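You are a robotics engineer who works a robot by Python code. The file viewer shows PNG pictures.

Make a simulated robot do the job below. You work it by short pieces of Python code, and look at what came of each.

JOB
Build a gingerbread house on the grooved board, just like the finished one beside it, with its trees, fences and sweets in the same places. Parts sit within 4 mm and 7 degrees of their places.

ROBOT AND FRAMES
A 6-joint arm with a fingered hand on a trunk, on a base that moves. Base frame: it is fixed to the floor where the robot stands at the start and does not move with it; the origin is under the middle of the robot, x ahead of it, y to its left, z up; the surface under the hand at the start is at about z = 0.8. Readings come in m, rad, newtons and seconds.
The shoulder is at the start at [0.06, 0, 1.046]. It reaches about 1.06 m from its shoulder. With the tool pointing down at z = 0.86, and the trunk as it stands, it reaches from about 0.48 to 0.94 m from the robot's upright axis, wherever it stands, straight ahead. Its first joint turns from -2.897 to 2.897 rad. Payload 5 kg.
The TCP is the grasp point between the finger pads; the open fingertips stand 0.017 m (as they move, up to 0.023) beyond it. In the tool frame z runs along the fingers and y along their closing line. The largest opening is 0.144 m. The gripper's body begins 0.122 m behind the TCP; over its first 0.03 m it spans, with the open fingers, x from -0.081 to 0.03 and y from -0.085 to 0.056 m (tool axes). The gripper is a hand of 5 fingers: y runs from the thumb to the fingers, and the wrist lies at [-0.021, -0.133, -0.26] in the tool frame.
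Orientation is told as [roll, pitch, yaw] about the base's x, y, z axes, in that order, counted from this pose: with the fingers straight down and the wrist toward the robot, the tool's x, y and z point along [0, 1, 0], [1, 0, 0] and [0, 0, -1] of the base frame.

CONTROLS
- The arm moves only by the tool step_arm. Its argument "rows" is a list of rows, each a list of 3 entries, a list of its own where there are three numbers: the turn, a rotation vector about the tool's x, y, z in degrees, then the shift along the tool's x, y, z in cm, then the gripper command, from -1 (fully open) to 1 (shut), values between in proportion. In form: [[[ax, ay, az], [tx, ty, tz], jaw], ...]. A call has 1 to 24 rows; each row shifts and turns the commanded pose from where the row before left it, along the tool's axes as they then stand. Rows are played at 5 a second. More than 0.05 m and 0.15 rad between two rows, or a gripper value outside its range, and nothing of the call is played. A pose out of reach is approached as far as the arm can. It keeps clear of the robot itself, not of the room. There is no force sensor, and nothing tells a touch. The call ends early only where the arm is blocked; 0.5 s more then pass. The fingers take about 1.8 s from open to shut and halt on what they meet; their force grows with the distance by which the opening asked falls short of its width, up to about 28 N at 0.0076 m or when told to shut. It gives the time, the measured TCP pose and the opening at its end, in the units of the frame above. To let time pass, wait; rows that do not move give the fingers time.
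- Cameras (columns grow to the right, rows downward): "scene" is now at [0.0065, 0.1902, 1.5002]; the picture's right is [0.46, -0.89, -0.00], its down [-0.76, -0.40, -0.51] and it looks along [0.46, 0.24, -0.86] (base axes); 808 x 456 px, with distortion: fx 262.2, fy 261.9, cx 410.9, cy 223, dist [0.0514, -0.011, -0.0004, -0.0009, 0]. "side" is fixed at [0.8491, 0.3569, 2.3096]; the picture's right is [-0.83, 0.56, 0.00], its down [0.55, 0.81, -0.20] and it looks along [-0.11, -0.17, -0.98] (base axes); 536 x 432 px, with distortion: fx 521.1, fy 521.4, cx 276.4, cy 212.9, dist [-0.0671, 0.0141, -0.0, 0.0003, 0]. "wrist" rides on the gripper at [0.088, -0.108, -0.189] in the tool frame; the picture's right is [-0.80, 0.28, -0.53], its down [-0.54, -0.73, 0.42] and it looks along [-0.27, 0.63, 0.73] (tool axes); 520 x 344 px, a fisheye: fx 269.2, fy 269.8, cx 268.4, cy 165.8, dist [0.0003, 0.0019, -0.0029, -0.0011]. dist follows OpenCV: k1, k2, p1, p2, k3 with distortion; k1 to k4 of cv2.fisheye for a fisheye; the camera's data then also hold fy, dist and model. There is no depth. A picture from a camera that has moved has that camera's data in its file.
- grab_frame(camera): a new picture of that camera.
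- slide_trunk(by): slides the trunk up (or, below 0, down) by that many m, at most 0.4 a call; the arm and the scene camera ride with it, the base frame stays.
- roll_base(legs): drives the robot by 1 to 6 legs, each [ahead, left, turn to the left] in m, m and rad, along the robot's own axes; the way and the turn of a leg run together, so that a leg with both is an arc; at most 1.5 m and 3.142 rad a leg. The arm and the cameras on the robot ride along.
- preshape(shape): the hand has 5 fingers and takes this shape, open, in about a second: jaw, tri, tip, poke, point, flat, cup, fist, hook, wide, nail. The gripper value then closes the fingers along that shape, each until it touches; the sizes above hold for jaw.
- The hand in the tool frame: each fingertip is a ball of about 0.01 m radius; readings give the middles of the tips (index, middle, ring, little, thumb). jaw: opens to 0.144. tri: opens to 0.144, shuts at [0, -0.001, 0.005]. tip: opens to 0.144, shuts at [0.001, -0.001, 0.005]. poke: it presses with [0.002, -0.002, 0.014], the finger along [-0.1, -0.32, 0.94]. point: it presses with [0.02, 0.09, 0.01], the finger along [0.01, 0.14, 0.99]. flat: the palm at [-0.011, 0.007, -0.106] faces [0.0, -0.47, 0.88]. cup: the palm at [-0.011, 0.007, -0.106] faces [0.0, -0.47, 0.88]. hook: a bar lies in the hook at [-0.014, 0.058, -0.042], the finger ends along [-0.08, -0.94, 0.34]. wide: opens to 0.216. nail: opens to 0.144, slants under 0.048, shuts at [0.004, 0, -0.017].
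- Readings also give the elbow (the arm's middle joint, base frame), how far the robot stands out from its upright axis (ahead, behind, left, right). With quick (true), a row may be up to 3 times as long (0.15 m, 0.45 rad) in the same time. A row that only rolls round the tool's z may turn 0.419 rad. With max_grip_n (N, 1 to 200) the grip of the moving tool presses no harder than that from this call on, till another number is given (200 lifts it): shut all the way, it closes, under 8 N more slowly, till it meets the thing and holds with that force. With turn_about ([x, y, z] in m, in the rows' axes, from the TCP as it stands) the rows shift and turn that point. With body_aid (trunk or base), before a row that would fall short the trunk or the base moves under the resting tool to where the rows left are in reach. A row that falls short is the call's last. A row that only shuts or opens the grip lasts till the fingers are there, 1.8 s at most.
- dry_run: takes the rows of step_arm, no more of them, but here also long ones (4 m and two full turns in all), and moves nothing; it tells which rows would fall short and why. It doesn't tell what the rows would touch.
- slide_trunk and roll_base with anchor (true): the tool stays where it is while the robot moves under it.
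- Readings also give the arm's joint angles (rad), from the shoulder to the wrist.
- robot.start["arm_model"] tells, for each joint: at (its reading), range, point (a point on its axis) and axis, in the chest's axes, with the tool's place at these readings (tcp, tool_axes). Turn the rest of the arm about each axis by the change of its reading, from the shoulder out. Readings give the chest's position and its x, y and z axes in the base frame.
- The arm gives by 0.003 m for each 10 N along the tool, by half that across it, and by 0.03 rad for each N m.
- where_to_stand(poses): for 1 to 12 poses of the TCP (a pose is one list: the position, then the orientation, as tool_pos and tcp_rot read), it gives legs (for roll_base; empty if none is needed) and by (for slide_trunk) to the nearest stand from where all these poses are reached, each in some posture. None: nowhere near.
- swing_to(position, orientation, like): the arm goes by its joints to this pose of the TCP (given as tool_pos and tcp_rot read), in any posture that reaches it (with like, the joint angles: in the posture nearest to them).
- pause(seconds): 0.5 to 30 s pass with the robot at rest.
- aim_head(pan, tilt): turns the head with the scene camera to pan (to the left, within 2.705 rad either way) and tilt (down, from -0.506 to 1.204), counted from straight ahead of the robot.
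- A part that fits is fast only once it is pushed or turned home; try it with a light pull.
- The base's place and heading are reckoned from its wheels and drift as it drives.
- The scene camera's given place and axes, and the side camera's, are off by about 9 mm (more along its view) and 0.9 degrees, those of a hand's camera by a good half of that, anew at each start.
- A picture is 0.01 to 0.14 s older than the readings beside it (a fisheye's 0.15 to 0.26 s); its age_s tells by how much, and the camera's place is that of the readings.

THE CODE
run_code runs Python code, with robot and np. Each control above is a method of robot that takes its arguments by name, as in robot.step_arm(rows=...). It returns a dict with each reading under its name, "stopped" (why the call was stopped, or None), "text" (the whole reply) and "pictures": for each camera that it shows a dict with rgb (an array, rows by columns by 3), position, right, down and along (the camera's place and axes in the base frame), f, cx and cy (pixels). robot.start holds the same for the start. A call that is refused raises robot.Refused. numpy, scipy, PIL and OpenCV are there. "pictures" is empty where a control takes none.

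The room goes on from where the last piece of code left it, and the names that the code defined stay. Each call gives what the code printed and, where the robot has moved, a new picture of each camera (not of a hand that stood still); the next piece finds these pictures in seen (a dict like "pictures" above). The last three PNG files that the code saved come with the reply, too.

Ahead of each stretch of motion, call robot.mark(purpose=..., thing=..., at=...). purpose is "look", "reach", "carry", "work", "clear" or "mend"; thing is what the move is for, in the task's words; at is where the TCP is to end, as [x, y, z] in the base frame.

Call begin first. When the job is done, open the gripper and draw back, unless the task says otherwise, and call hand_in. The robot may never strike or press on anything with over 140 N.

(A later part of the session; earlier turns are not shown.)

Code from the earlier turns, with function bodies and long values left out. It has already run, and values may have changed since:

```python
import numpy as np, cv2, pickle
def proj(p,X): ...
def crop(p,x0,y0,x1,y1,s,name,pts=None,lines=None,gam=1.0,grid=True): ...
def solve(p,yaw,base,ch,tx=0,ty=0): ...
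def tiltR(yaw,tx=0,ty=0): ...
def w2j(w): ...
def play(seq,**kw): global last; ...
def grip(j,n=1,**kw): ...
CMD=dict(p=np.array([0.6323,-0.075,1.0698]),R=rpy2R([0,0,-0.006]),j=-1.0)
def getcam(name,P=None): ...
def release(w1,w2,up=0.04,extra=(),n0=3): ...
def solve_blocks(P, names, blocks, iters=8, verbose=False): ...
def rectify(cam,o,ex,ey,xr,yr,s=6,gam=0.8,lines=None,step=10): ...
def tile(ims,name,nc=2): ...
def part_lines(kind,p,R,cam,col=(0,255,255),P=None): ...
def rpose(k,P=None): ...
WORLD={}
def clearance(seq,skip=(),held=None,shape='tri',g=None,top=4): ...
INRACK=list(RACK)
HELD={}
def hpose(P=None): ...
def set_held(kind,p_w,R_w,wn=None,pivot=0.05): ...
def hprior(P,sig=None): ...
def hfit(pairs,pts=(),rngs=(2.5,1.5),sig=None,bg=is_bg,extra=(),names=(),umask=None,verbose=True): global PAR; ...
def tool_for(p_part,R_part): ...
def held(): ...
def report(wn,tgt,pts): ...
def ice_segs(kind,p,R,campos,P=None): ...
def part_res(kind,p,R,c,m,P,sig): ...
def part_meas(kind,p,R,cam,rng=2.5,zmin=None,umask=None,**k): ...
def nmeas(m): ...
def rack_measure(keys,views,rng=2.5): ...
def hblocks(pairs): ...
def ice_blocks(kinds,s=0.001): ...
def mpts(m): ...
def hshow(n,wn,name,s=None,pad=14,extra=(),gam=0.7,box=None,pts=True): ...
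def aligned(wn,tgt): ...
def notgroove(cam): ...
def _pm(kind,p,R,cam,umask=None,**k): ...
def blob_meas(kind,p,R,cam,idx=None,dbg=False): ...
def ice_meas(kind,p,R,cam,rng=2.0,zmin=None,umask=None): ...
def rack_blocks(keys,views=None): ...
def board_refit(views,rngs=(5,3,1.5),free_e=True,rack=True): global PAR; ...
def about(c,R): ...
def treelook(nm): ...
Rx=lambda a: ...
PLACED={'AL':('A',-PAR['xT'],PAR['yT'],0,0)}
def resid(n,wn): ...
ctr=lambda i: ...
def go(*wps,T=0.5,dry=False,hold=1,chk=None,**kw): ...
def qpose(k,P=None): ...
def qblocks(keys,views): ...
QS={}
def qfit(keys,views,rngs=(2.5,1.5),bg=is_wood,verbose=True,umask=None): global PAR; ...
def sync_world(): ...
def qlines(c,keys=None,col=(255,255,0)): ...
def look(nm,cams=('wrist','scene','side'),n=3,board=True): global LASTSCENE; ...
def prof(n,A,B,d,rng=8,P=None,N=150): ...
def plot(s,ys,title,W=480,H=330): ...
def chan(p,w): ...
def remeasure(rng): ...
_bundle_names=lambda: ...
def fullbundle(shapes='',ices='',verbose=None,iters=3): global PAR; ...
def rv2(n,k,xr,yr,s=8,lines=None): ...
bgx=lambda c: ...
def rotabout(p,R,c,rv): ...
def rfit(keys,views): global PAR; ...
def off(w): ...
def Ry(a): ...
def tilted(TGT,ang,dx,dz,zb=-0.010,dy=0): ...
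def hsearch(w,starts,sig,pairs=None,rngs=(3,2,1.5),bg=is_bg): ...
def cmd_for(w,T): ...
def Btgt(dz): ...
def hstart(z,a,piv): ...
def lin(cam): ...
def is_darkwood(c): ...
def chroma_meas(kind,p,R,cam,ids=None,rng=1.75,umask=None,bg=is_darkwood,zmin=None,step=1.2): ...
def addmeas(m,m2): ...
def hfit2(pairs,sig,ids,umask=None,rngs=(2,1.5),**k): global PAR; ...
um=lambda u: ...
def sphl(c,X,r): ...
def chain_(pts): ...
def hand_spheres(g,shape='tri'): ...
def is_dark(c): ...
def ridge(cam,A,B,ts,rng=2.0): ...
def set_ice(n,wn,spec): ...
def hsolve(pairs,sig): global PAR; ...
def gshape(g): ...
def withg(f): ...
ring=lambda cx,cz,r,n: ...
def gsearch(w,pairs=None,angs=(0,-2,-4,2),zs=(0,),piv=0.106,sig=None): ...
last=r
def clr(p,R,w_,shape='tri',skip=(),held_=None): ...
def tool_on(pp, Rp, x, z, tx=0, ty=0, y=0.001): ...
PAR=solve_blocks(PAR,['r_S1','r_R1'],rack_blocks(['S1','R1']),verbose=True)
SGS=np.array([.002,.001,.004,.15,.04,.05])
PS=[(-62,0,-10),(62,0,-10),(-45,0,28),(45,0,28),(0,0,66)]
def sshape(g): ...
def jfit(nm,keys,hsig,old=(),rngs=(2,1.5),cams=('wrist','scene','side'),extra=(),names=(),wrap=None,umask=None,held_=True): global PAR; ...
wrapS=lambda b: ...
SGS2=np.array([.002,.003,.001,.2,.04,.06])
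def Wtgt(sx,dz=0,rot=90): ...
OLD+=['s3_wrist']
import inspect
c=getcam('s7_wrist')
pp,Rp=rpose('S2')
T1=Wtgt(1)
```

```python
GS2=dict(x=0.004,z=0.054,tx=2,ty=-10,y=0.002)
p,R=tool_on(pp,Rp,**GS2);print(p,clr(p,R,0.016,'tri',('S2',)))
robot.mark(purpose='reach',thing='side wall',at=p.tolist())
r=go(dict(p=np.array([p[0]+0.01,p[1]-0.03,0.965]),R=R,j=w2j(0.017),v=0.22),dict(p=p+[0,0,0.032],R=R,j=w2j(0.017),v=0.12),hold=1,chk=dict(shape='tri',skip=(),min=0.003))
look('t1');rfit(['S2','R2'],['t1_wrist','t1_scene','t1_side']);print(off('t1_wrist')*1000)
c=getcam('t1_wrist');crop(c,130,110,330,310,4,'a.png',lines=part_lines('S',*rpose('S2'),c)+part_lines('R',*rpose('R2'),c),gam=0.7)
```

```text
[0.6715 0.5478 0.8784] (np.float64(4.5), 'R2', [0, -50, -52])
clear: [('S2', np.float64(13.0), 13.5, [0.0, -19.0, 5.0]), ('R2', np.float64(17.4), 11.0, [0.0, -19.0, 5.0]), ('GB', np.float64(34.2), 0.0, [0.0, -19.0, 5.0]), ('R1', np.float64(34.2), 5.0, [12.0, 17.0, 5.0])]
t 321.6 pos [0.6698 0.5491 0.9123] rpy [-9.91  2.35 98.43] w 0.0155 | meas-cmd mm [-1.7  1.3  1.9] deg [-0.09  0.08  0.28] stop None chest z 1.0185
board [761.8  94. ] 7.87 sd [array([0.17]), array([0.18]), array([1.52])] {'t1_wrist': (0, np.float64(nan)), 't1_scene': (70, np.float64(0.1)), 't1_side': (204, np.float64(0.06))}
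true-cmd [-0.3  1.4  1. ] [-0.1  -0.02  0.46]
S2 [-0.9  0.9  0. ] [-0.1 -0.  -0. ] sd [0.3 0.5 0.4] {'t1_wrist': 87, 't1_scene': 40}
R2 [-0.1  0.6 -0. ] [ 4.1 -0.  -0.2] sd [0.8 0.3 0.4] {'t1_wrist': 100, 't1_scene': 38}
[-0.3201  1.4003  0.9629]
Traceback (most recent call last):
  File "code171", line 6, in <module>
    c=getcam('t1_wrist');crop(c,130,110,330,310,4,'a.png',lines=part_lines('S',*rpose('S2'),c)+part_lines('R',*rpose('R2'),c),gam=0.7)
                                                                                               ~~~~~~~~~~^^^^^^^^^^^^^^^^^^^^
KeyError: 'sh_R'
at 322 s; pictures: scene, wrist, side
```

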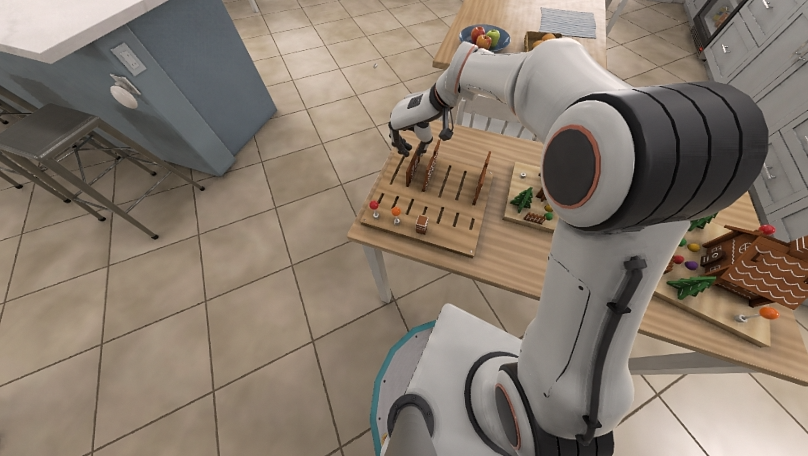

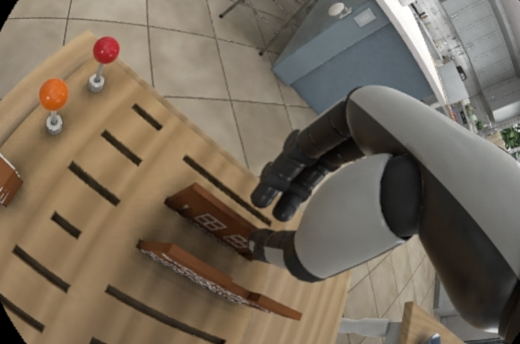

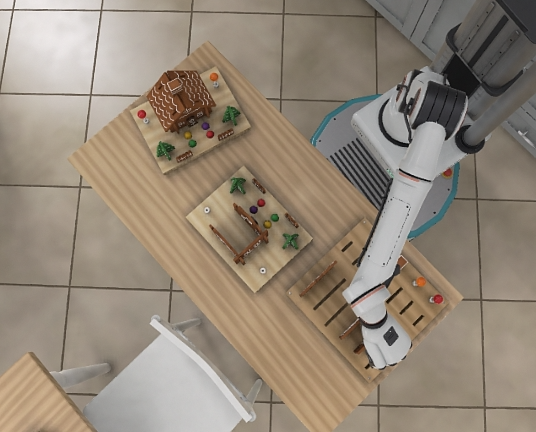

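```python
print([k for k in PAR if k.startswith('sh_')])
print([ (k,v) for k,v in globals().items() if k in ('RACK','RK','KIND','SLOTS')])
c=getcam('t1_wrist');crop(c,130,140,330,330,4.5,'a.png',lines=part_lines('S',*rpose('S2'),c),gam=0.7)
pp,Rp=rpose('S2');p,R=tool_on(pp,Rp,**GS2);print(p,CMD['p'],last['text'][:900])
```

```text
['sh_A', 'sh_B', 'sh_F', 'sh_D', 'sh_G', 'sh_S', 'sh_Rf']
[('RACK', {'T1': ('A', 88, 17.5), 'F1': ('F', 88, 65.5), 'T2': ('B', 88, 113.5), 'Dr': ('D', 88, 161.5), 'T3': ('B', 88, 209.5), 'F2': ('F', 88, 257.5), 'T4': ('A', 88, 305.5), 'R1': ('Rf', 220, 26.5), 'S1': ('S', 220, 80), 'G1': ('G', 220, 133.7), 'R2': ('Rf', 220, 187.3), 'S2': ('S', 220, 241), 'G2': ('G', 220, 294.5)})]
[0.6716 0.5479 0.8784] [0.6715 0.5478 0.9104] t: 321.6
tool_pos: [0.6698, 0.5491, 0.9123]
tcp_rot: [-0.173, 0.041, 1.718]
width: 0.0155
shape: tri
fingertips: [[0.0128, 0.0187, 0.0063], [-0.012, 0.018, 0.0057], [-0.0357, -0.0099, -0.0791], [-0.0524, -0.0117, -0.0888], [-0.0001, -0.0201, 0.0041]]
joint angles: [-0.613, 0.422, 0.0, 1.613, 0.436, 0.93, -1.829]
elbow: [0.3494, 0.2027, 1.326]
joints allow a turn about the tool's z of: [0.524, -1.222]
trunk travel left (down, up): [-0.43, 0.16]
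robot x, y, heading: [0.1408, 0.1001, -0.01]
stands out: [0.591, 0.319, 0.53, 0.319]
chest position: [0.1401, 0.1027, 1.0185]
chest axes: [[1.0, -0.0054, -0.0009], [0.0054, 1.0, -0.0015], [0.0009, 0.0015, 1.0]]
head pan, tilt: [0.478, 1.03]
at 322 s; pictures: a.png
```

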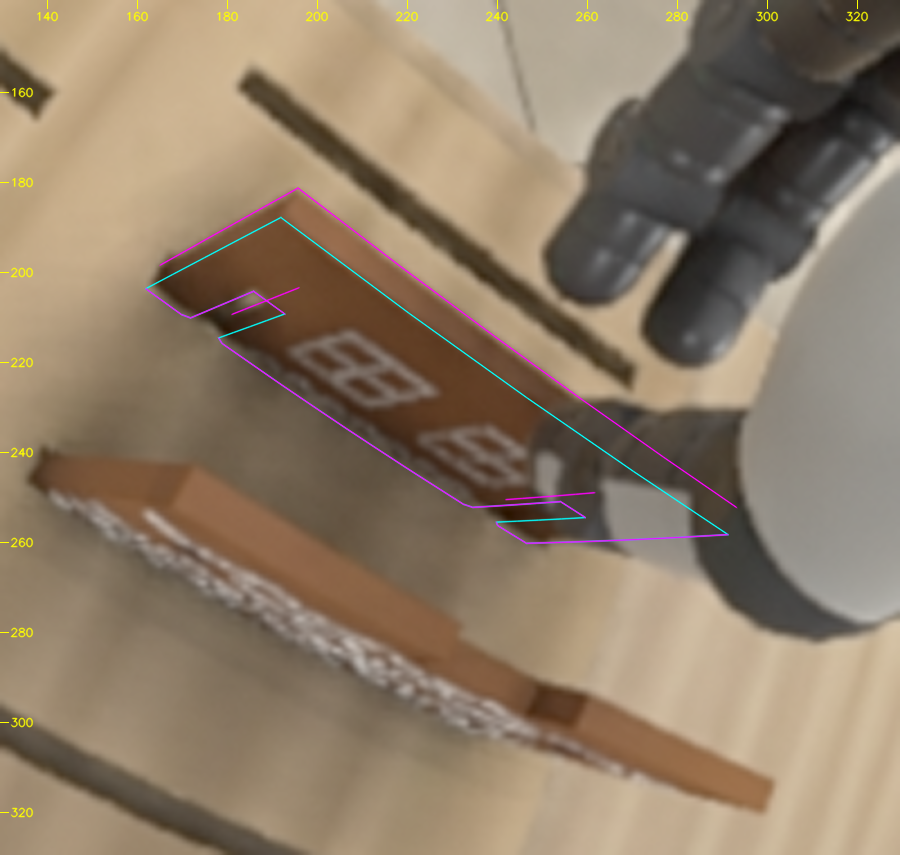

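```python
o=off('t1_wrist');pc=p-o*[1,0.8,1]
r=go(dict(p=pc,R=R,v=0.06),hold=1,chk=dict(shape='tri',skip=('S2',),min=0.001))
r=grip(1.0,n=2,max_grip_n=12)
print(r['fingertips'])
look('t2',board=False);rfit(['S2','R2'],['t2_wrist','t2_scene','t2_side'])
set_held('S',*rpose('S2'),'t2_wrist',pivot=0.054);print(HELD)
robot.mark(purpose='carry',thing='side wall',at=tool_for(*Wtgt(1))[0].tolist())
r=go(dict(p=CMD['p']+[0,0,0.014],v=0.02),hold=1)
INRACK.remove('S2');WORLD.pop('S2',None)
look('t3',board=False);hfit([('t3_wrist','t3_wrist'),('t3_scene','t3_wrist')],sig=SGS)
hshow('t3_wrist','t3_wrist','a.png')
```

```text
clear: [('R2', np.float64(3.1), 5.5, [0.0, -50.0, -52.0]), ('R1', np.float64(146.4), 5.5, [0.0, -53.0, -75.0]), ('lolR', np.float64(162.3), 5.5, [15.0, 41.0, -70.0]), ('lolO', np.float64(170.5), 5.5, [12.0, 35.0, -24.0])]
t 323.1 pos [0.6712 0.5474 0.878 ] rpy [-9.91  2.35 98.43] w 0.0155 | meas-cmd mm [-0.7  0.6  0.6] deg [-0.3   0.05  0.28] stop None chest z 1.0185
t 324.8 pos [0.6712 0.5476 0.8784] rpy [-9.91  2.35 98.43] w 0.0018 | meas-cmd mm [-0.7  0.8  1. ] deg [-0.3   0.05  0.28] stop None chest z 1.0186
[[0.0121, 0.0109, 0.0062], [-0.0128, 0.0103, 0.0052], [-0.0349, -0.009, -0.0888], [-0.0525, -0.0089, -0.0965], [-0.0001, -0.0126, 0.0043]]
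true-cmd [-1.  -0.1 -0. ] [-0.21  0.09  0.35]
S2 [-0.8  0.7  0. ] [-0.5 -0.  -0. ] sd [0.3 0.4 0.4] {'t2_wrist': 44, 't2_scene': 21}
R2 [0.4 0.6 0.1] [ 4.1 -0.  -0.2] sd [0.7 0.3 0.4] {'t2_wrist': 114, 't2_scene': 36}
{'kind': 'S', 'p0': array([0.0121, 0.0009, 0.0567]), 'R0': array([[-0.9851, -0.0114, -0.1714],
       [-0.0062,  0.9995, -0.031 ],
       [ 0.1716, -0.0295, -0.9847]]), 'piv': array([0.   , 0.   , 0.054])}
t 326.4 pos [0.6711 0.5462 0.8926] rpy [-9.91  2.35 98.43] w 0.0018 | meas-cmd mm [-0.8 -0.6  1.2] deg [-0.3   0.05  0.28] stop None chest z 1.0185
true-cmd [-0.8 -0.1  0.1] [-0.28  0.08  0.42]
h [0.5 0.6 1.6] [-4.9  1.5  1.8] sd [0.3 0.3 0.6] [0.4 0.2 0.2] {'t3_wrist': (93, np.float64(0.18)), 't3_scene': (25, np.float64(0.25))}
at 326 s; pictures: scene, wrist, side, a.png
```

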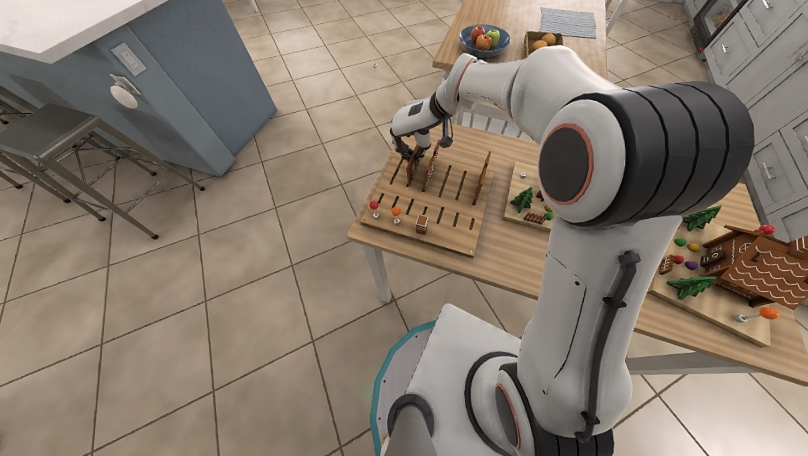

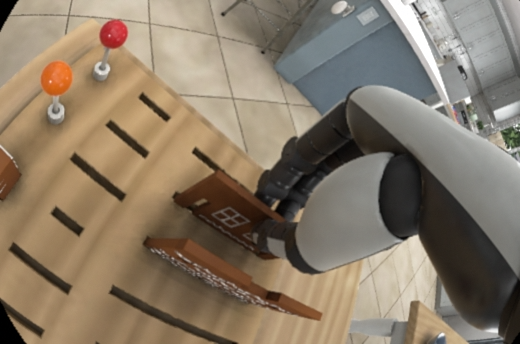

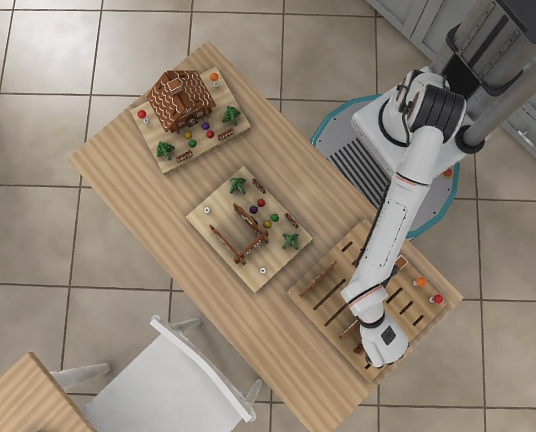

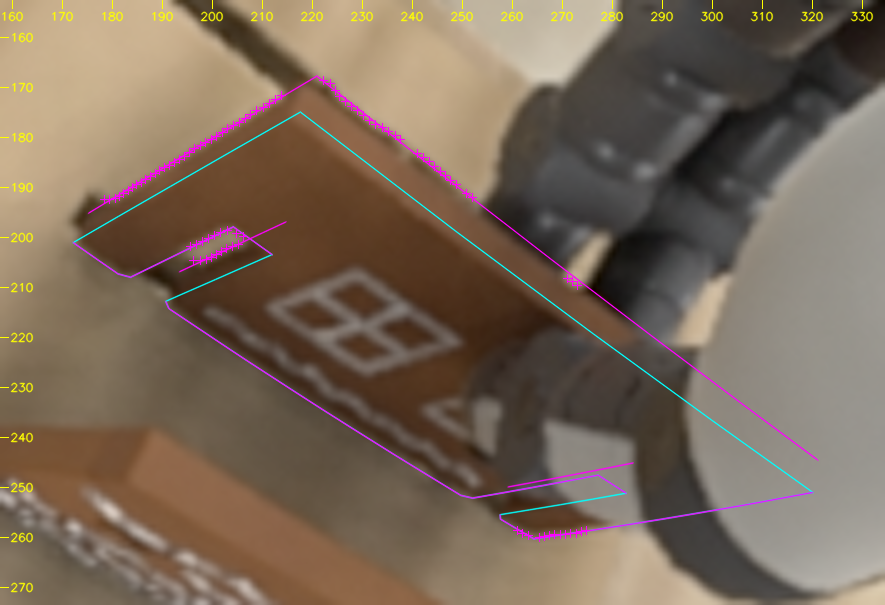

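```python
T1=Wtgt(1)
pt,Rt=tool_for(*tilted(T1,0,0,0.092));print(pt)
p0=CMD['p'].copy()
wps=[dict(p=p0+[0,0.004,0.10],v=0.12),dict(p=np.array([p0[0]+0.03,p0[1]-0.08,1.04]),v=0.22),dict(p=np.array([pt[0],pt[1]+0.045,1.042]),R=Rt,v=0.25),dict(p=np.array([pt[0],pt[1],1.03]),R=Rt,v=0.12),dict(p=pt,R=Rt,v=0.08)]
seq=go(*wps,dry=True,chk=dict(shape='tri',held=held(),skip=()))
```

```text
[0.8153 0.0493 0.9781]
clear: [('GF', np.float64(3.7), 21.5, 'part'), ('GB', np.float64(3.7), 21.5, 'part'), ('R2', np.float64(12.4), 0.0, [0.0, -39.0, -35.0]), ('R1', np.float64(51.6), 10.0, 'part')]
{'n': 22, 'err': np.float64(0.0), 'sv': np.float64(0.085), 'dq': np.float64(0.11), 'q': array([ 0.32,  0.58,  0.  ,  1.24,  0.13,  1.83, -2.76])}
at 326 s; pictures: none, as the robot has not moved
```

```python
pt,Rt=tool_for(*tilted(T1,0,0,0.096));wps[-1]['p']=pt
r=go(*wps,hold=2,chk=dict(shape='tri',held=held(),skip=(),min=0.003))
look('t4',board=True);jfit('t4',['GF','GB'],SGS2,old=OLD,rngs=(3,2,1.5));w='t4_wrist';report(w,Wtgt(1),PS)
hshow(w,w,'a.png',extra=qlines(getcam(w),['GF','GB']))
```

```text
clear: [('GB', np.float64(5.6), 21.5, 'part'), ('GF', np.float64(5.7), 21.5, 'part'), ('R2', np.float64(12.3), 0.0, [0.0, -39.0, -35.0]), ('R1', np.float64(51.5), 10.0, 'part')]
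t 332.1 pos [0.8145 0.0499 0.9823] rpy [-11.12  -2.86  96.66] w 0.0019 | meas-cmd mm [-0.8  0.6  0.2] deg [-0.26  0.17  0.44] stop None chest z 1.019
board [761.9  93.9] 7.82 sd [array([0.14]), array([0.18]), array([0.77])] {'t4_wrist': (304, np.float64(0.07)), 't4_scene': (116, np.float64(0.13)), 't4_side': (170, np.float64(0.08))}
true-cmd [0.2 0.3 0.8] [-0.12  0.14  0.26]
GF [-0.6  0.2  1.6] [-0.1  0.  -0.1] {'t4_wrist': 54, 't4_scene': 48, 't4_side': 8}
GB [-0.6  0.3  1.4] [-0.1  0.1  0.1] {'t4_wrist': 61, 't4_scene': 66, 't4_side': 14}
h [ 0.1 -0.  -2.8] [-4.6 -1.3  1.5] sd [0.1 0.1 0.3] {'t4_wrist': 70, 't4_scene': 43, 't4_side': 6}
true-cmd [0.4 0.3 0.7] [-0.12  0.17  0.28]
offsets [[3.0, 0.6, 89.7], [2.8, 0.0, 95.2], [1.3, 0.4, 90.4], [1.2, 0.0, 94.4], [-0.5, 0.1, 92.3]] rot [ 0.1 -2.6 -0.3]
at 332 s; pictures: scene, wrist, side, a.png
```

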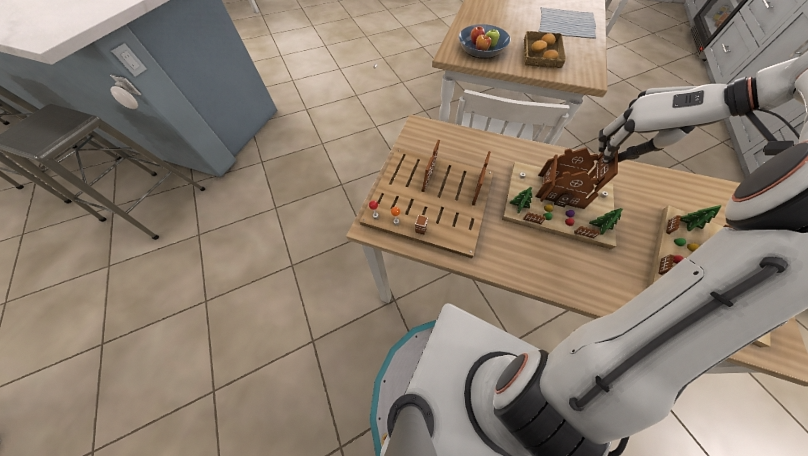

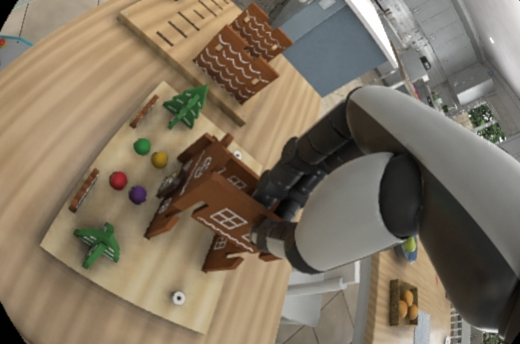

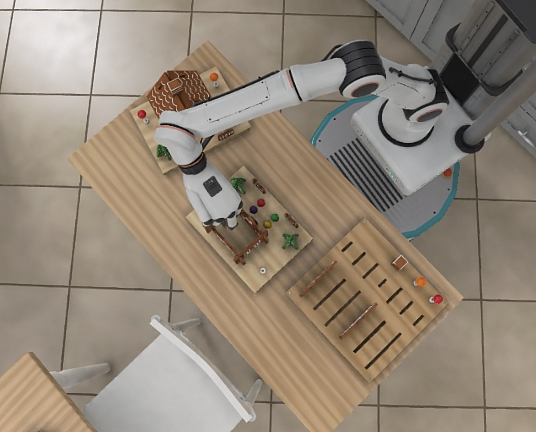

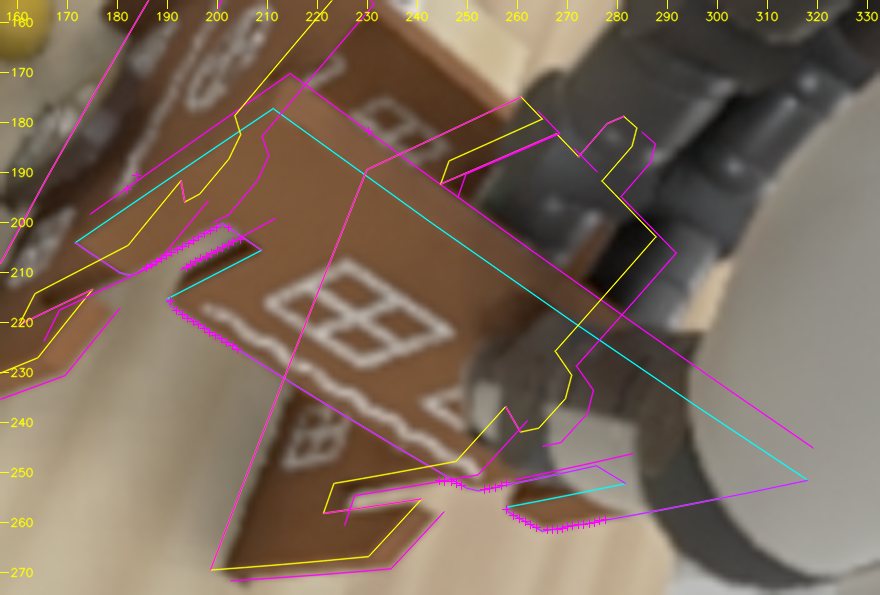

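```python
T1=Wtgt(1)
p1,R1=aligned(w,tilted(T1,0,0,0.091,dy=0.0))
p2,R2=aligned(w,tilted(T1,0,0,0.052,dy=0.0002))
r=go(dict(p=p1,R=R1,v=0.03,w=0.1),dict(p=p2,R=R2,v=0.04),hold=2)
look('t5',board=False);jfit('t5',['GF','GB'],SGS2,old=OLD);w='t5_wrist';report(w,Wtgt(1),PS)
hshow(w,w,'a.png',extra=qlines(getcam(w),['GF','GB']))
for dz in (0.0,0.005,0.01,0.015): print(dz,clr(*tool_for(*tilted(Wtgt(1),0,0,dz)),0.014,'tri',()))
```

```text
t 334.5 pos [0.8163 0.0496 0.9419] rpy [-9.11 -2.92 96.37] w 0.0021 | meas-cmd mm [0.8 0.2 0.2] deg [ 0.07 -0.34 -0.02] stop None chest z 1.019
true-cmd [-0.1  0.4  0.3] [ 0.04 -0.26  0.04]
GF [-0.6  0.2  1.7] [-0.1  0.  -0.1] {'t5_wrist': 47, 't5_scene': 24, 't5_side': 8}
GB [-0.6  0.4  1.4] [-0.1  0.1  0.2] {'t5_wrist': 46, 't5_scene': 36, 't5_side': 4}
h [-0.5  0.6 -1.8] [-5.8 -1.2  2.1] sd [0.6 0.3 0.8] {'t5_wrist': 36, 't5_scene': 25, 't5_side': 6}
true-cmd [-0.1 -0.   0. ] [ 0.13 -0.26  0.03]
offsets [[-0.5, -1.2, 51.8], [-0.6, -0.2, 52.8], [-0.8, -0.4, 52.0], [-0.9, 0.3, 52.7], [-1.2, 0.7, 52.3]] rot [-1.1 -0.5  0.4]
0.0 (np.float64(3.0), 'GB', [-42, 29, -56])
0.005 (np.float64(7.7), 'GB', [-42, 29, -56])
0.01 (np.float64(12.5), 'GB', [-41, 21, -56])
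0.015 (np.float64(15.1), 'GB', [-13, 16, 5])
at 335 s; pictures: scene, wrist, side, a.png
```

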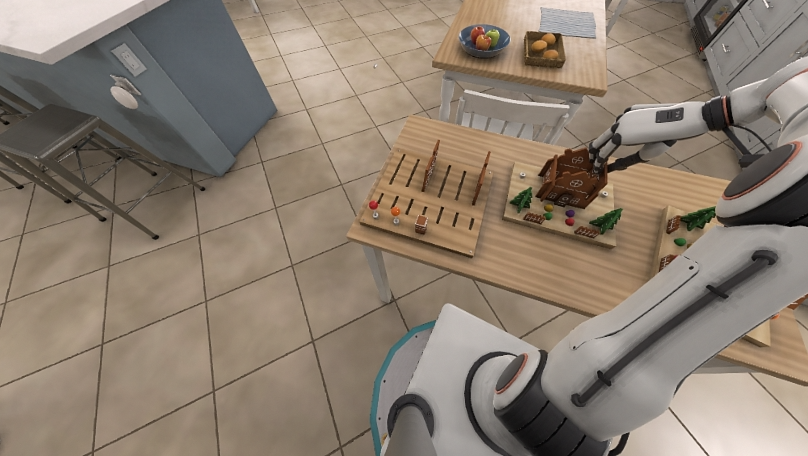

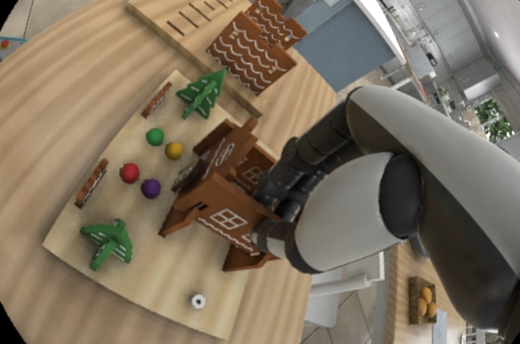

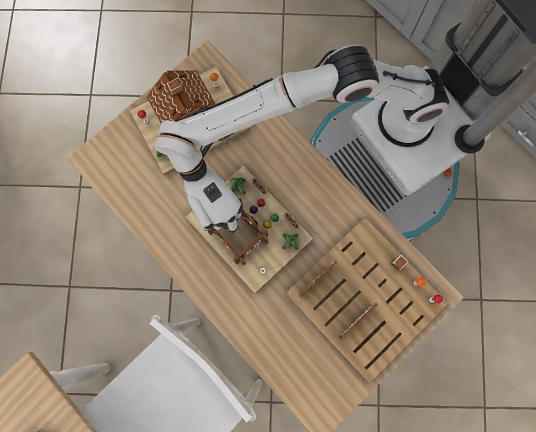

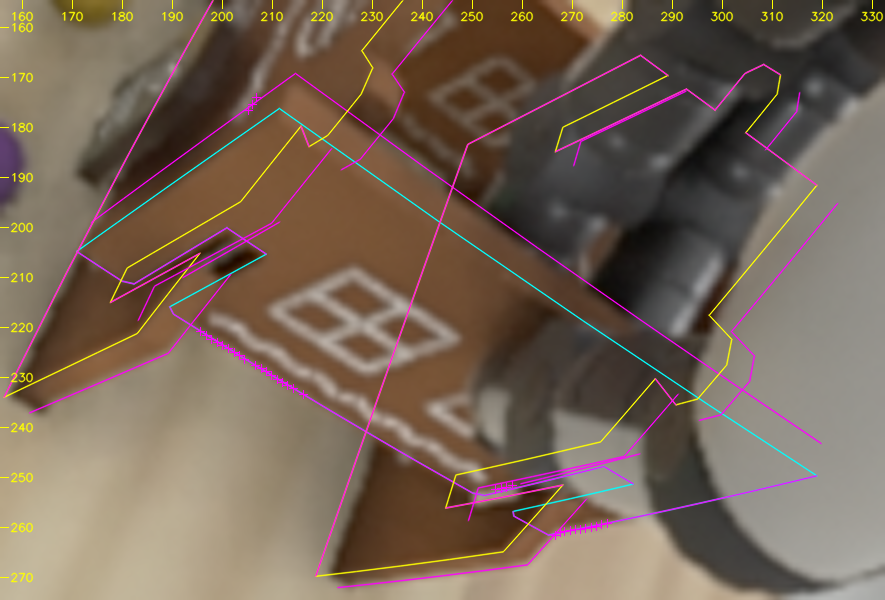

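```python
import cv2
a=cv2.cvtColor(np.asarray(getcam('t4_wrist')['rgb']).astype(np.uint8),cv2.COLOR_RGB2GRAY).astype(np.float32);b=cv2.cvtColor(np.asarray(getcam('t5_wrist')['rgb']).astype(np.uint8),cv2.COLOR_RGB2GRAY).astype(np.float32)
def shift(a,b,x0,y0,x1,y1):
    M=np.array([[1,0,x0],[0,1,y0]],np.float32)
    cc,M=cv2.findTransformECC(a[y0:y1,x0:x1],b,M,cv2.MOTION_TRANSLATION,(3,100,1e-5),None,1);return (M[:,2]-[x0,y0]).round(2),round(cc,3)
print(shift(a,b,208,204,248,231),shift(a,b,205,222,225,236),shift(a,b,232,236,250,249),shift(a,b,300,170,400,260))
hfit([('t4_wrist','t4_wrist'),('t4_scene','t4_wrist'),('t5_wrist','t5_wrist'),('t5_scene','t5_wrist')],sig=SGS2)
report(w,Wtgt(1),PS)
hshow(w,w,'a.png',pts=False)
```

```text
(array([0.08, 0.43]), 0.972) (array([0.14, 0.47]), 0.846) (array([0.14, 0.21]), 0.968) (array([-0.08, -0.02]), 0.964)
h [-0.1  0.1 -2.8] [-4.8 -1.3  1.6] sd [0.1 0.1 0.3] [0.2 0.2 0.1] {'t4_wrist': (69, np.float64(0.11)), 't4_scene': (43, np.float64(0.09)), 't5_wrist': (33, np.float64(0.33)), 't5_scene': (24, np.float64(0.09))}
offsets [[-0.1, -0.0, 50.8], [-0.1, -0.1, 51.9], [-0.4, 0.0, 50.9], [-0.5, -0.1, 51.7], [-0.8, 0.0, 51.3]] rot [-0.1 -0.5 -0.1]
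at 335 s; pictures: a.png
```

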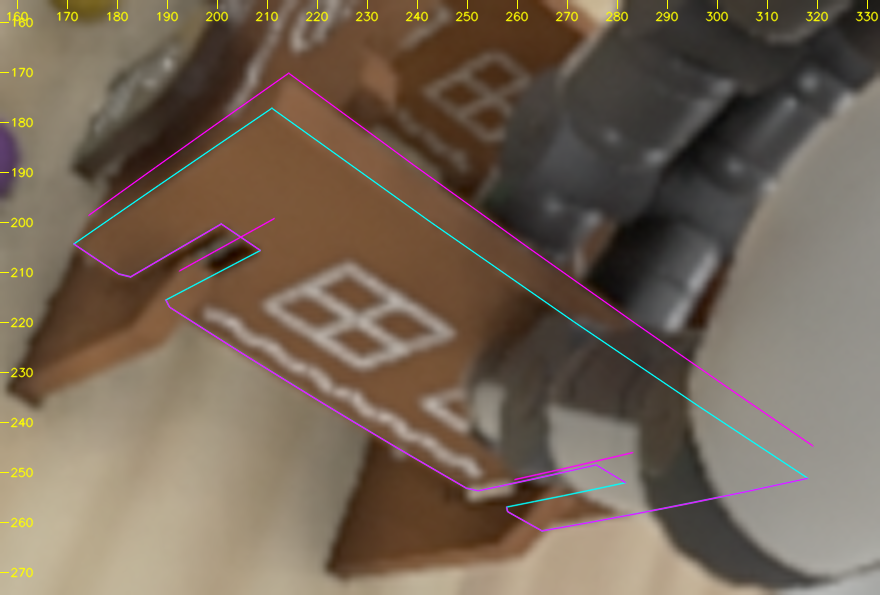

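```python
T1=Wtgt(1)
p2,R2=aligned(w,tilted(T1,0,0,0.031,dy=0.0001))
r=go(dict(p=p2,R=R2,v=0.02),hold=1)
dz=(np.array(r['tool_pos'])-CMD['p'])*1000;print(dz)
if dz[2]<1.6:
    p3,R3=aligned(w,tilted(T1,0,0,0.005,dy=0.0))
    r=go(dict(p=p3,R=R3,v=0.03),hold=1,chk=dict(shape='tri',skip=(),min=0.002))
    print((np.array(r['tool_pos'])-CMD['p'])*1000)
look('t6',board=False)
c6=cv2.cvtColor(np.asarray(getcam('t6_wrist')['rgb']).astype(np.uint8),cv2.COLOR_RGB2GRAY).astype(np.float32)
print(shift(b,c6,208,204,248,231),shift(b,c6,232,236,250,249))
jfit('t6',['GF','GB'],SGS2,old=OLD,held_=False);w='t6_wrist';report(w,Wtgt(1),PS)
hshow(w,w,'a.png',extra=qlines(getcam(w),['GF','GB']),pts=False)
```

```text
t 336.6 pos [0.8152 0.0497 0.9218] rpy [-8.48 -2.98 96.43] w 0.0003 | meas-cmd mm [-1.   0.1  0.4] deg [ 0.06 -0.22  0.01] stop None chest z 1.019
[-1.0437  0.0694  0.4436]
clear: [('GB', np.float64(8.2), 6.5, [-41.0, 21.0, -56.0]), ('GF', np.float64(12.4), 7.0, [14.0, 40.0, -58.0]), ('D', np.float64(46.9), 6.5, [12.0, 16.0, -1.0]), ('SL', np.float64(63.1), 6.5, [12.0, 37.0, -38.0])]
t 338.5 pos [0.8146 0.0528 0.895 ] rpy [-8.48 -2.98 96.43] w 0.0002 | meas-cmd mm [-1.7  3.3 -0.4] deg [ 0.06 -0.22  0.01] stop None chest z 1.019
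[-1.6572  3.2685 -0.3564]
true-cmd [-0.7  1.6 -0.6] [ 0.07 -0.17 -0.06]
(array([-0.23,  0.76]), 0.958) (array([-0.08,  0.58]), 0.831)
GF [-0.5  0.3  1.4] [-0.   0.  -0.1] {'t6_wrist': 45, 't6_scene': 24, 't6_side': 8}
GB [-0.6  0.2  1.5] [-0.1  0.1  0.1] {'t6_wrist': 31, 't6_scene': 37}
true-cmd [-0.6  0.6 -0.3] [ 0.12 -0.16 -0.05]
offsets [[-0.6, 0.8, 4.8], [-0.6, 0.5, 4.6], [-0.5, 0.8, 4.7], [-0.5, 0.6, 4.6], [-0.4, 0.7, 4.7]] rot [ 0.   0.1 -0.1]
at 339 s; pictures: scene, wrist, side, a.png
```

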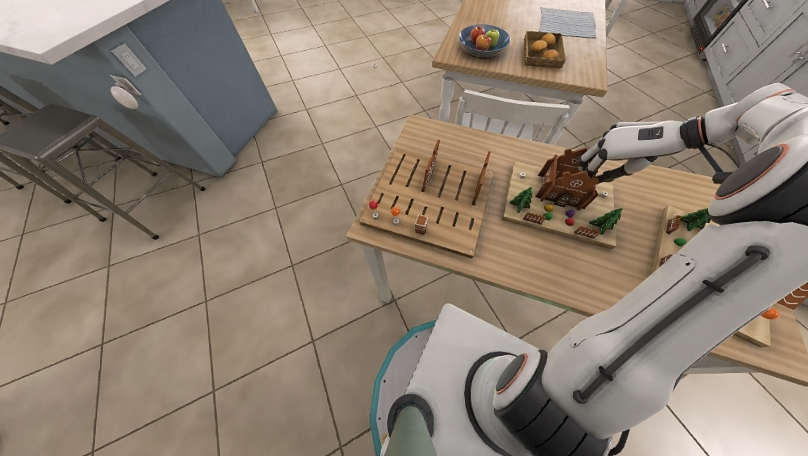

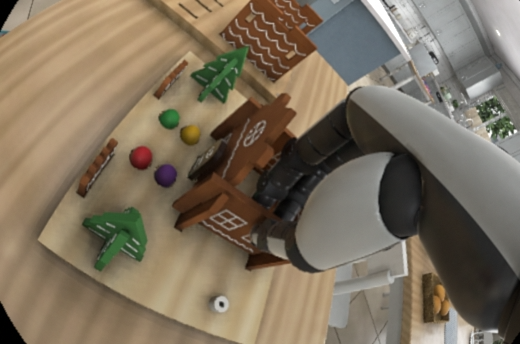

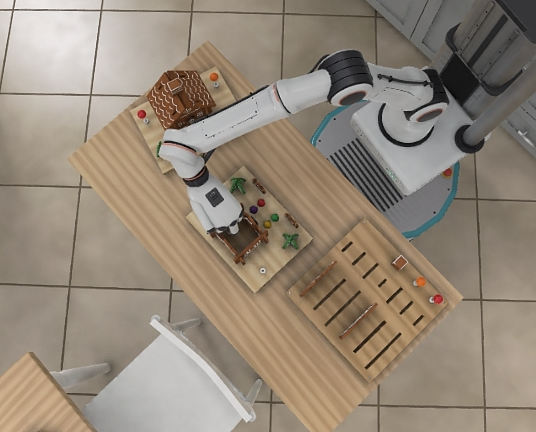

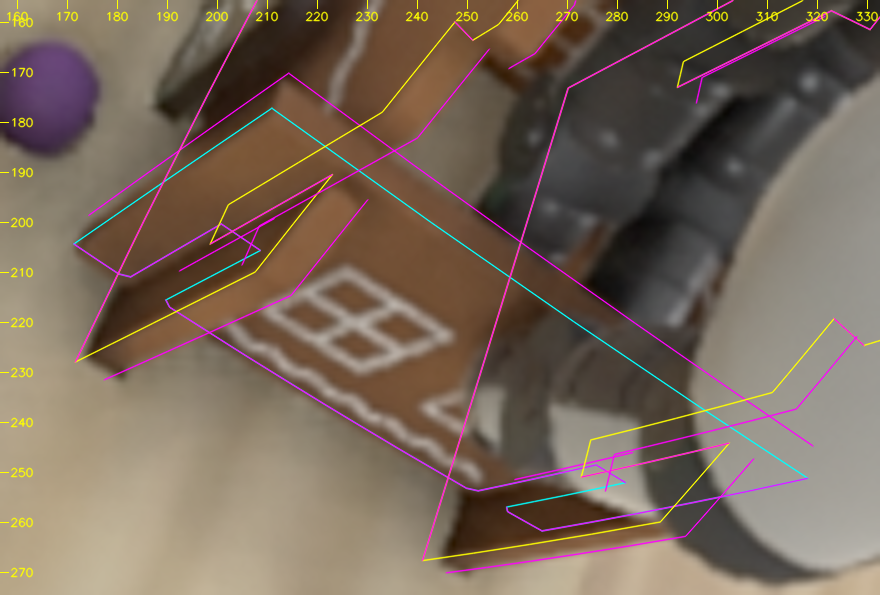

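```python
robot.mark(purpose='clear',thing='side wall',at=(CMD['p']+[0,0,0.095]).tolist())
seq=release(0.005,0.015,up=0.095,n0=3)
print(clearance(seq,shape='tri'))
r=play(seq)
PLACED['SR']=('S',0.0517,0.045,0.010,90);QS['SR']=np.array([0.002,0.002,0.005,0.03,0.05,0.03]);PAR['q_SR']=np.zeros(6)
look('t7',board=False)
jfit('t7',['GF','GB','SL','SR'],SGS2,old=OLD+['s7_wrist'],held_=False,rngs=(3,2,1.5))
c=getcam('t7_wrist')
crop(c,110,100,300,320,4,'a.png',lines=qlines(c,['SL','SR']),gam=0.7)
```

```text
{'n': 11, 'err': np.float64(0.0), 'sv': np.float64(0.085), 'dq': np.float64(0.04), 'q': array([ 0.3 ,  0.61,  0.  ,  1.15,  0.06,  1.92, -2.73])}
clear: [('GB', np.float64(8.1), 0.5, [-41.0, 21.0, -56.0]), ('GF', np.float64(12.2), 2.5, [14.0, 42.0, -58.0]), ('D', np.float64(45.5), 2.5, [12.0, 16.0, 5.0]), ('SL', np.float64(60.5), 2.5, [12.0, 37.0, -31.0])]
0.008085472402551575
t 342.5 pos [0.8149 0.0516 0.9912] rpy [-8.48 -2.98 96.49] w 0.0116 | meas-cmd mm [-1.4  2.1  0.8] deg [ 0.06 -0.22  0.07] stop None chest z 1.0191
true-cmd [ 0.   0.7 -0.2] [-0.   -0.35 -0.09]
GF [-0.5  0.3  1.5] [-0.1 -0.1 -0.1] {'t7_wrist': 25, 't7_scene': 22, 't7_side': 9}
GB [-0.6  0.3  1.4] [-0.1  0.1  0.1] {'t7_wrist': 36, 't7_scene': 53}
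SL [ 0.2 -1.   2.4] [-0.3  0.1  0.2] {'t7_wrist': 73, 't7_scene': 14, 't7_side': 14}
SR [0.2 0.5 1.7] [ 0.1 -0.2  0.1] {'t7_wrist': 22, 't7_scene': 17, 't7_side': 9}
true-cmd [ 0.1  0.2 -0.3] [ 0.05 -0.32 -0.1 ]
at 342 s; pictures: scene, wrist, side, a.png
```

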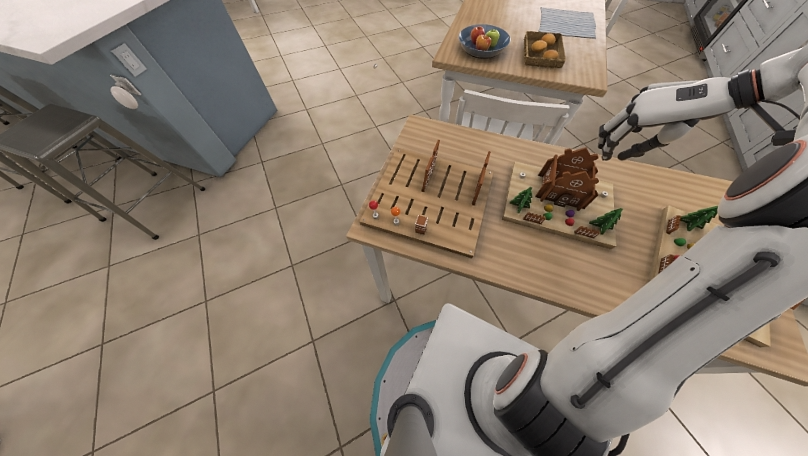

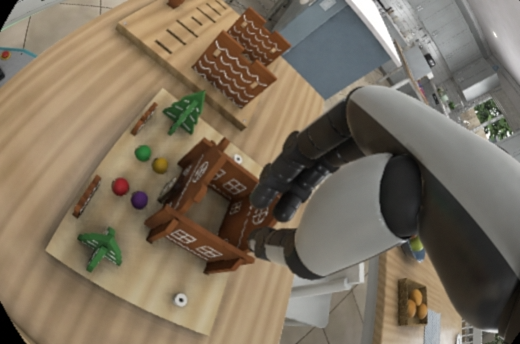

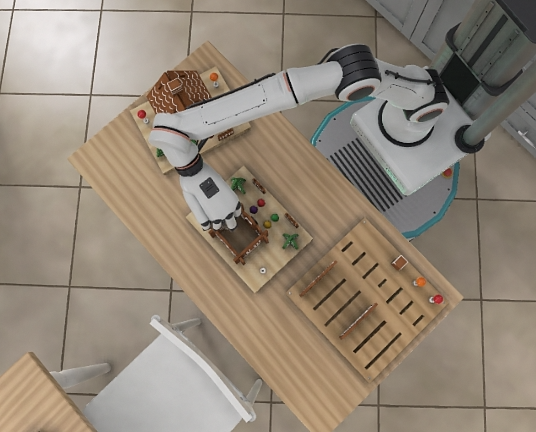

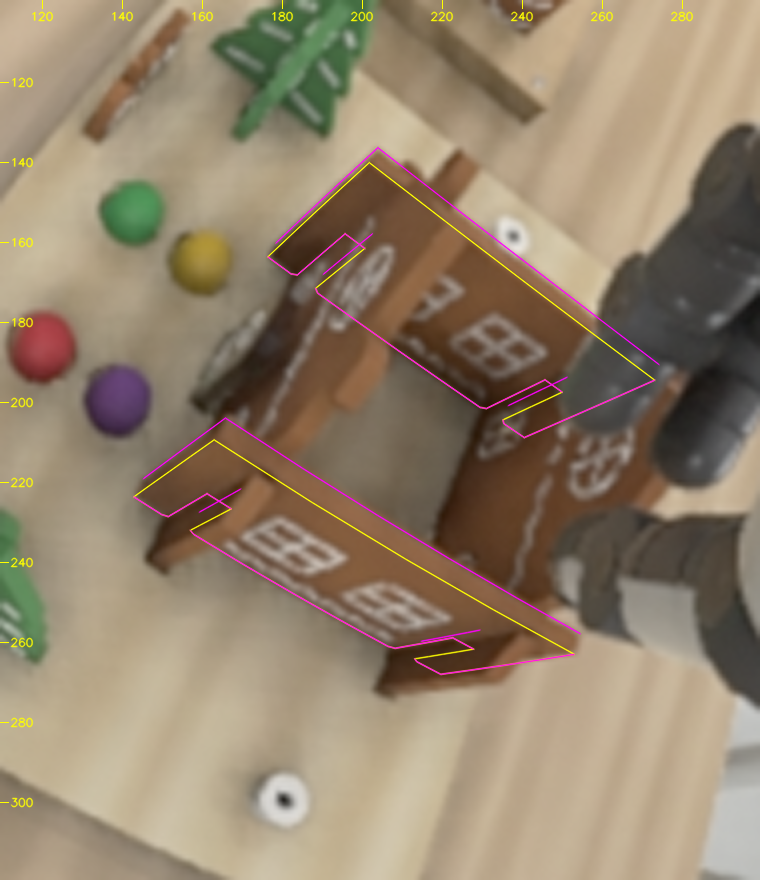

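```python
rfit(['R1'],['s6_wrist','s7_wrist','t6_wrist','t7_wrist','t7_scene','t7_side'])
pp,Rp=rpose('R1');print(pp,PAR['sh_Rf'],PAR['sh_G'])
for nm in ['SHAPES','SH','shape','outline','poly']:
    if nm in globals(): print(nm,globals()[nm])
ims=[]
for n in ['s6_wrist','s7_wrist','t6_wrist','s4_wrist']:
    c=getcam(n)
    ims.append(rectify(c,pp+Rp@[0,-0.0035,0],Rp[:,0],Rp[:,2],(-75,75),(-10,110),s=4))
print(type(ims[0]))
tile(ims,'a.png',nc=2)
```

```text
R1 [-0.7 -0.3  0.2] [-0.2  0.1  0.3] sd [0.1 0.3 0.1] {'s6_wrist': 169, 's7_wrist': 123, 't6_wrist': 111, 't7_wrist': 104, 't7_scene': 65, 't7_side': 14}
[0.6997 0.3318 0.8196] [ 0.0642 -0.01    0.0645  0.0996  0.0137  0.0993  0.0138  0.0851] [ 0.07   -0.01    0.07    0.0639  0.0564  0.0776  0.0564  0.0378  0.0478  0.0378  0.0478  0.0861  0.0357  0.0983  0.0435  0.106   0.0435  0.1118  0.0373
  0.1179  0.0316  0.1179  0.0238  0.1102  0.      0.1339]
SH {'A': [(np.float64(19.0), np.float64(-9.799999999999999)), (np.float64(19.0), np.float64(0.0)), (np.float64(30.0), np.float64(0.0)), (np.float64(19.143929167316045), np.float64(24.340102466126098)), (np.float64(24.384434929510686), np.float64(24.594755691752276)), (np.float64(15.35947213000807), np.float64(46.05282482353486)), (np.float64(19.004050449650265), np.float64(46.3416486105115)), (np.float64(8.630982122286127), np.float64(67.92745424534196)), (np.float64(6.452275893404644), np.float64(67.19178085310396)), (np.float64(3.9653843693882966), np.float64(64.72984449843645)), (np.float64(3.7123917050452273), np.float64(34.37312293306804))], 'B': [(np.float64(4.2), np.float64(24.5)), (np.float64(4.2), np.float64(-7.0)), (np.float64(6.2), np.float64(-10.0)), (np.float64(30.0), np.float64(-10.0)), (np.float64(19.3), np.float64(14.400000000000002)), (np.float64(24.2),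 np.float64(14.5)), (np.float64(14.9), np.float64(35.8)), (np.float64(18.8), np.float64(36.2)), (np.float64(0.2), np.float64(75.1))], 'F': [(25, -10), (25, 27), (20, 31), (15, 27), (10, 31), (5, 27), (0.01, 31)], 'D': [(15, -10), (15, 36), (13, 43), (7.5, 48.5), (0.01, 51)], 'G': [(70, -10), (70, 61), (56, 75), (56, 38), (48, 38), (48, 83), (35.5, 95.5), (43, 103), (43, 109), (35, 117), (30.5, 117), (23, 108), (0.01, 131)], 'S': [(41, -10), (41, 28), (49, 28), (49, -10), (62, -10), (62, 66)], 'Rf': [(64, -10), (64, 99), (14, 99), (14, 85)]}
outline <function outline at 0x7fa81af97880>
<class 'numpy.ndarray'>
at 342 s; pictures: a.png
```

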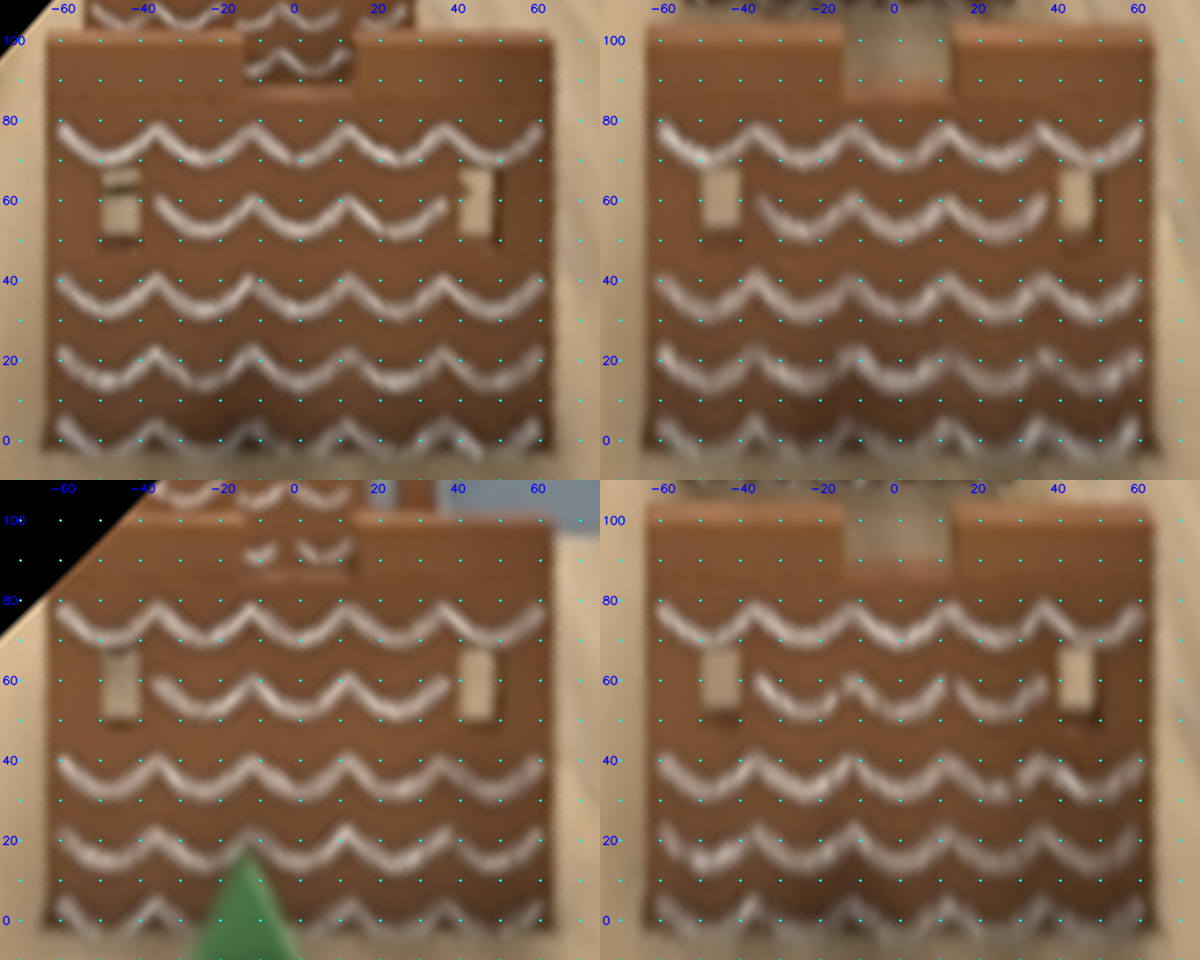

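```python
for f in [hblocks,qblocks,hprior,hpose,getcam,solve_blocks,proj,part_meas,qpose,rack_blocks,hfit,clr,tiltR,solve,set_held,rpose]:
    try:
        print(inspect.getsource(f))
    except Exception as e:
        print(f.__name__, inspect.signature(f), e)
print(type(WORLD['GF']),np.shape(WORLD['GF']) if not isinstance(WORLD['GF'],tuple) else [np.shape(x) for x in WORLD['GF']])
print(hblocks([('t5_wrist','t5_wrist')])[0][0::2],qblocks(['GF'],['t5_wrist'])[0][0::2])
```

```text
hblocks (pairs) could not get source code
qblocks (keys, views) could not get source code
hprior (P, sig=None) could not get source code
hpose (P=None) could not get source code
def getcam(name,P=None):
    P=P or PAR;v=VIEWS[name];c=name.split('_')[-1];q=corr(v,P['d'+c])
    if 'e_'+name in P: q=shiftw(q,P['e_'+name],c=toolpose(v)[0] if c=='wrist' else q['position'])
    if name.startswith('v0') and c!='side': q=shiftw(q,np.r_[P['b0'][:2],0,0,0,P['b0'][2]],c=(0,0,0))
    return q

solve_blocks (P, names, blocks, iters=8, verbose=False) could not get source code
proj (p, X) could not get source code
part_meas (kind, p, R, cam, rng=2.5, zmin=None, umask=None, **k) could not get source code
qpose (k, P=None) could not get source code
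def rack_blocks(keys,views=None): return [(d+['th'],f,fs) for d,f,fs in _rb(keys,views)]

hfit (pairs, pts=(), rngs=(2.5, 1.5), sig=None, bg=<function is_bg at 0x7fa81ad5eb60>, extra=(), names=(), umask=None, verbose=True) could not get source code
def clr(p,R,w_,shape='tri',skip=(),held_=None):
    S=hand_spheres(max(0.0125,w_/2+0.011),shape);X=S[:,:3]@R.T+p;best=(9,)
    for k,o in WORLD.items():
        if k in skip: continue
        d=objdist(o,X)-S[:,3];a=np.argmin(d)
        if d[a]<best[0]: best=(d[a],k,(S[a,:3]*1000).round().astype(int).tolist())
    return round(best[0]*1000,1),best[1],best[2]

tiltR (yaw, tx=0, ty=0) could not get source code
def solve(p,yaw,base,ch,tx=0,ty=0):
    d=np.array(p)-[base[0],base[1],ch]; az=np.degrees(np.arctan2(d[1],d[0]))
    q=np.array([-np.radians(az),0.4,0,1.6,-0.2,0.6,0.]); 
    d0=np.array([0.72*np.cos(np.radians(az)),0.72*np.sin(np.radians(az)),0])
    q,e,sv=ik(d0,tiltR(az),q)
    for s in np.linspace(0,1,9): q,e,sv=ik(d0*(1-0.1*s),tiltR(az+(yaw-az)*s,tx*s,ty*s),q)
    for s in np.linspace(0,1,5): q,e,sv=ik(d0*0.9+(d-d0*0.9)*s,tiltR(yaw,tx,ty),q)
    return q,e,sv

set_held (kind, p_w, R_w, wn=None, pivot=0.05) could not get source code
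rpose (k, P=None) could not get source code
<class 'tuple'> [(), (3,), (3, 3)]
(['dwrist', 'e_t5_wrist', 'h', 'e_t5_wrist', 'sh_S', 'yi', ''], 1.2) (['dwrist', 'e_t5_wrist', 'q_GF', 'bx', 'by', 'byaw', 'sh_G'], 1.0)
at 342 s; pictures: none, as the robot has not moved
```

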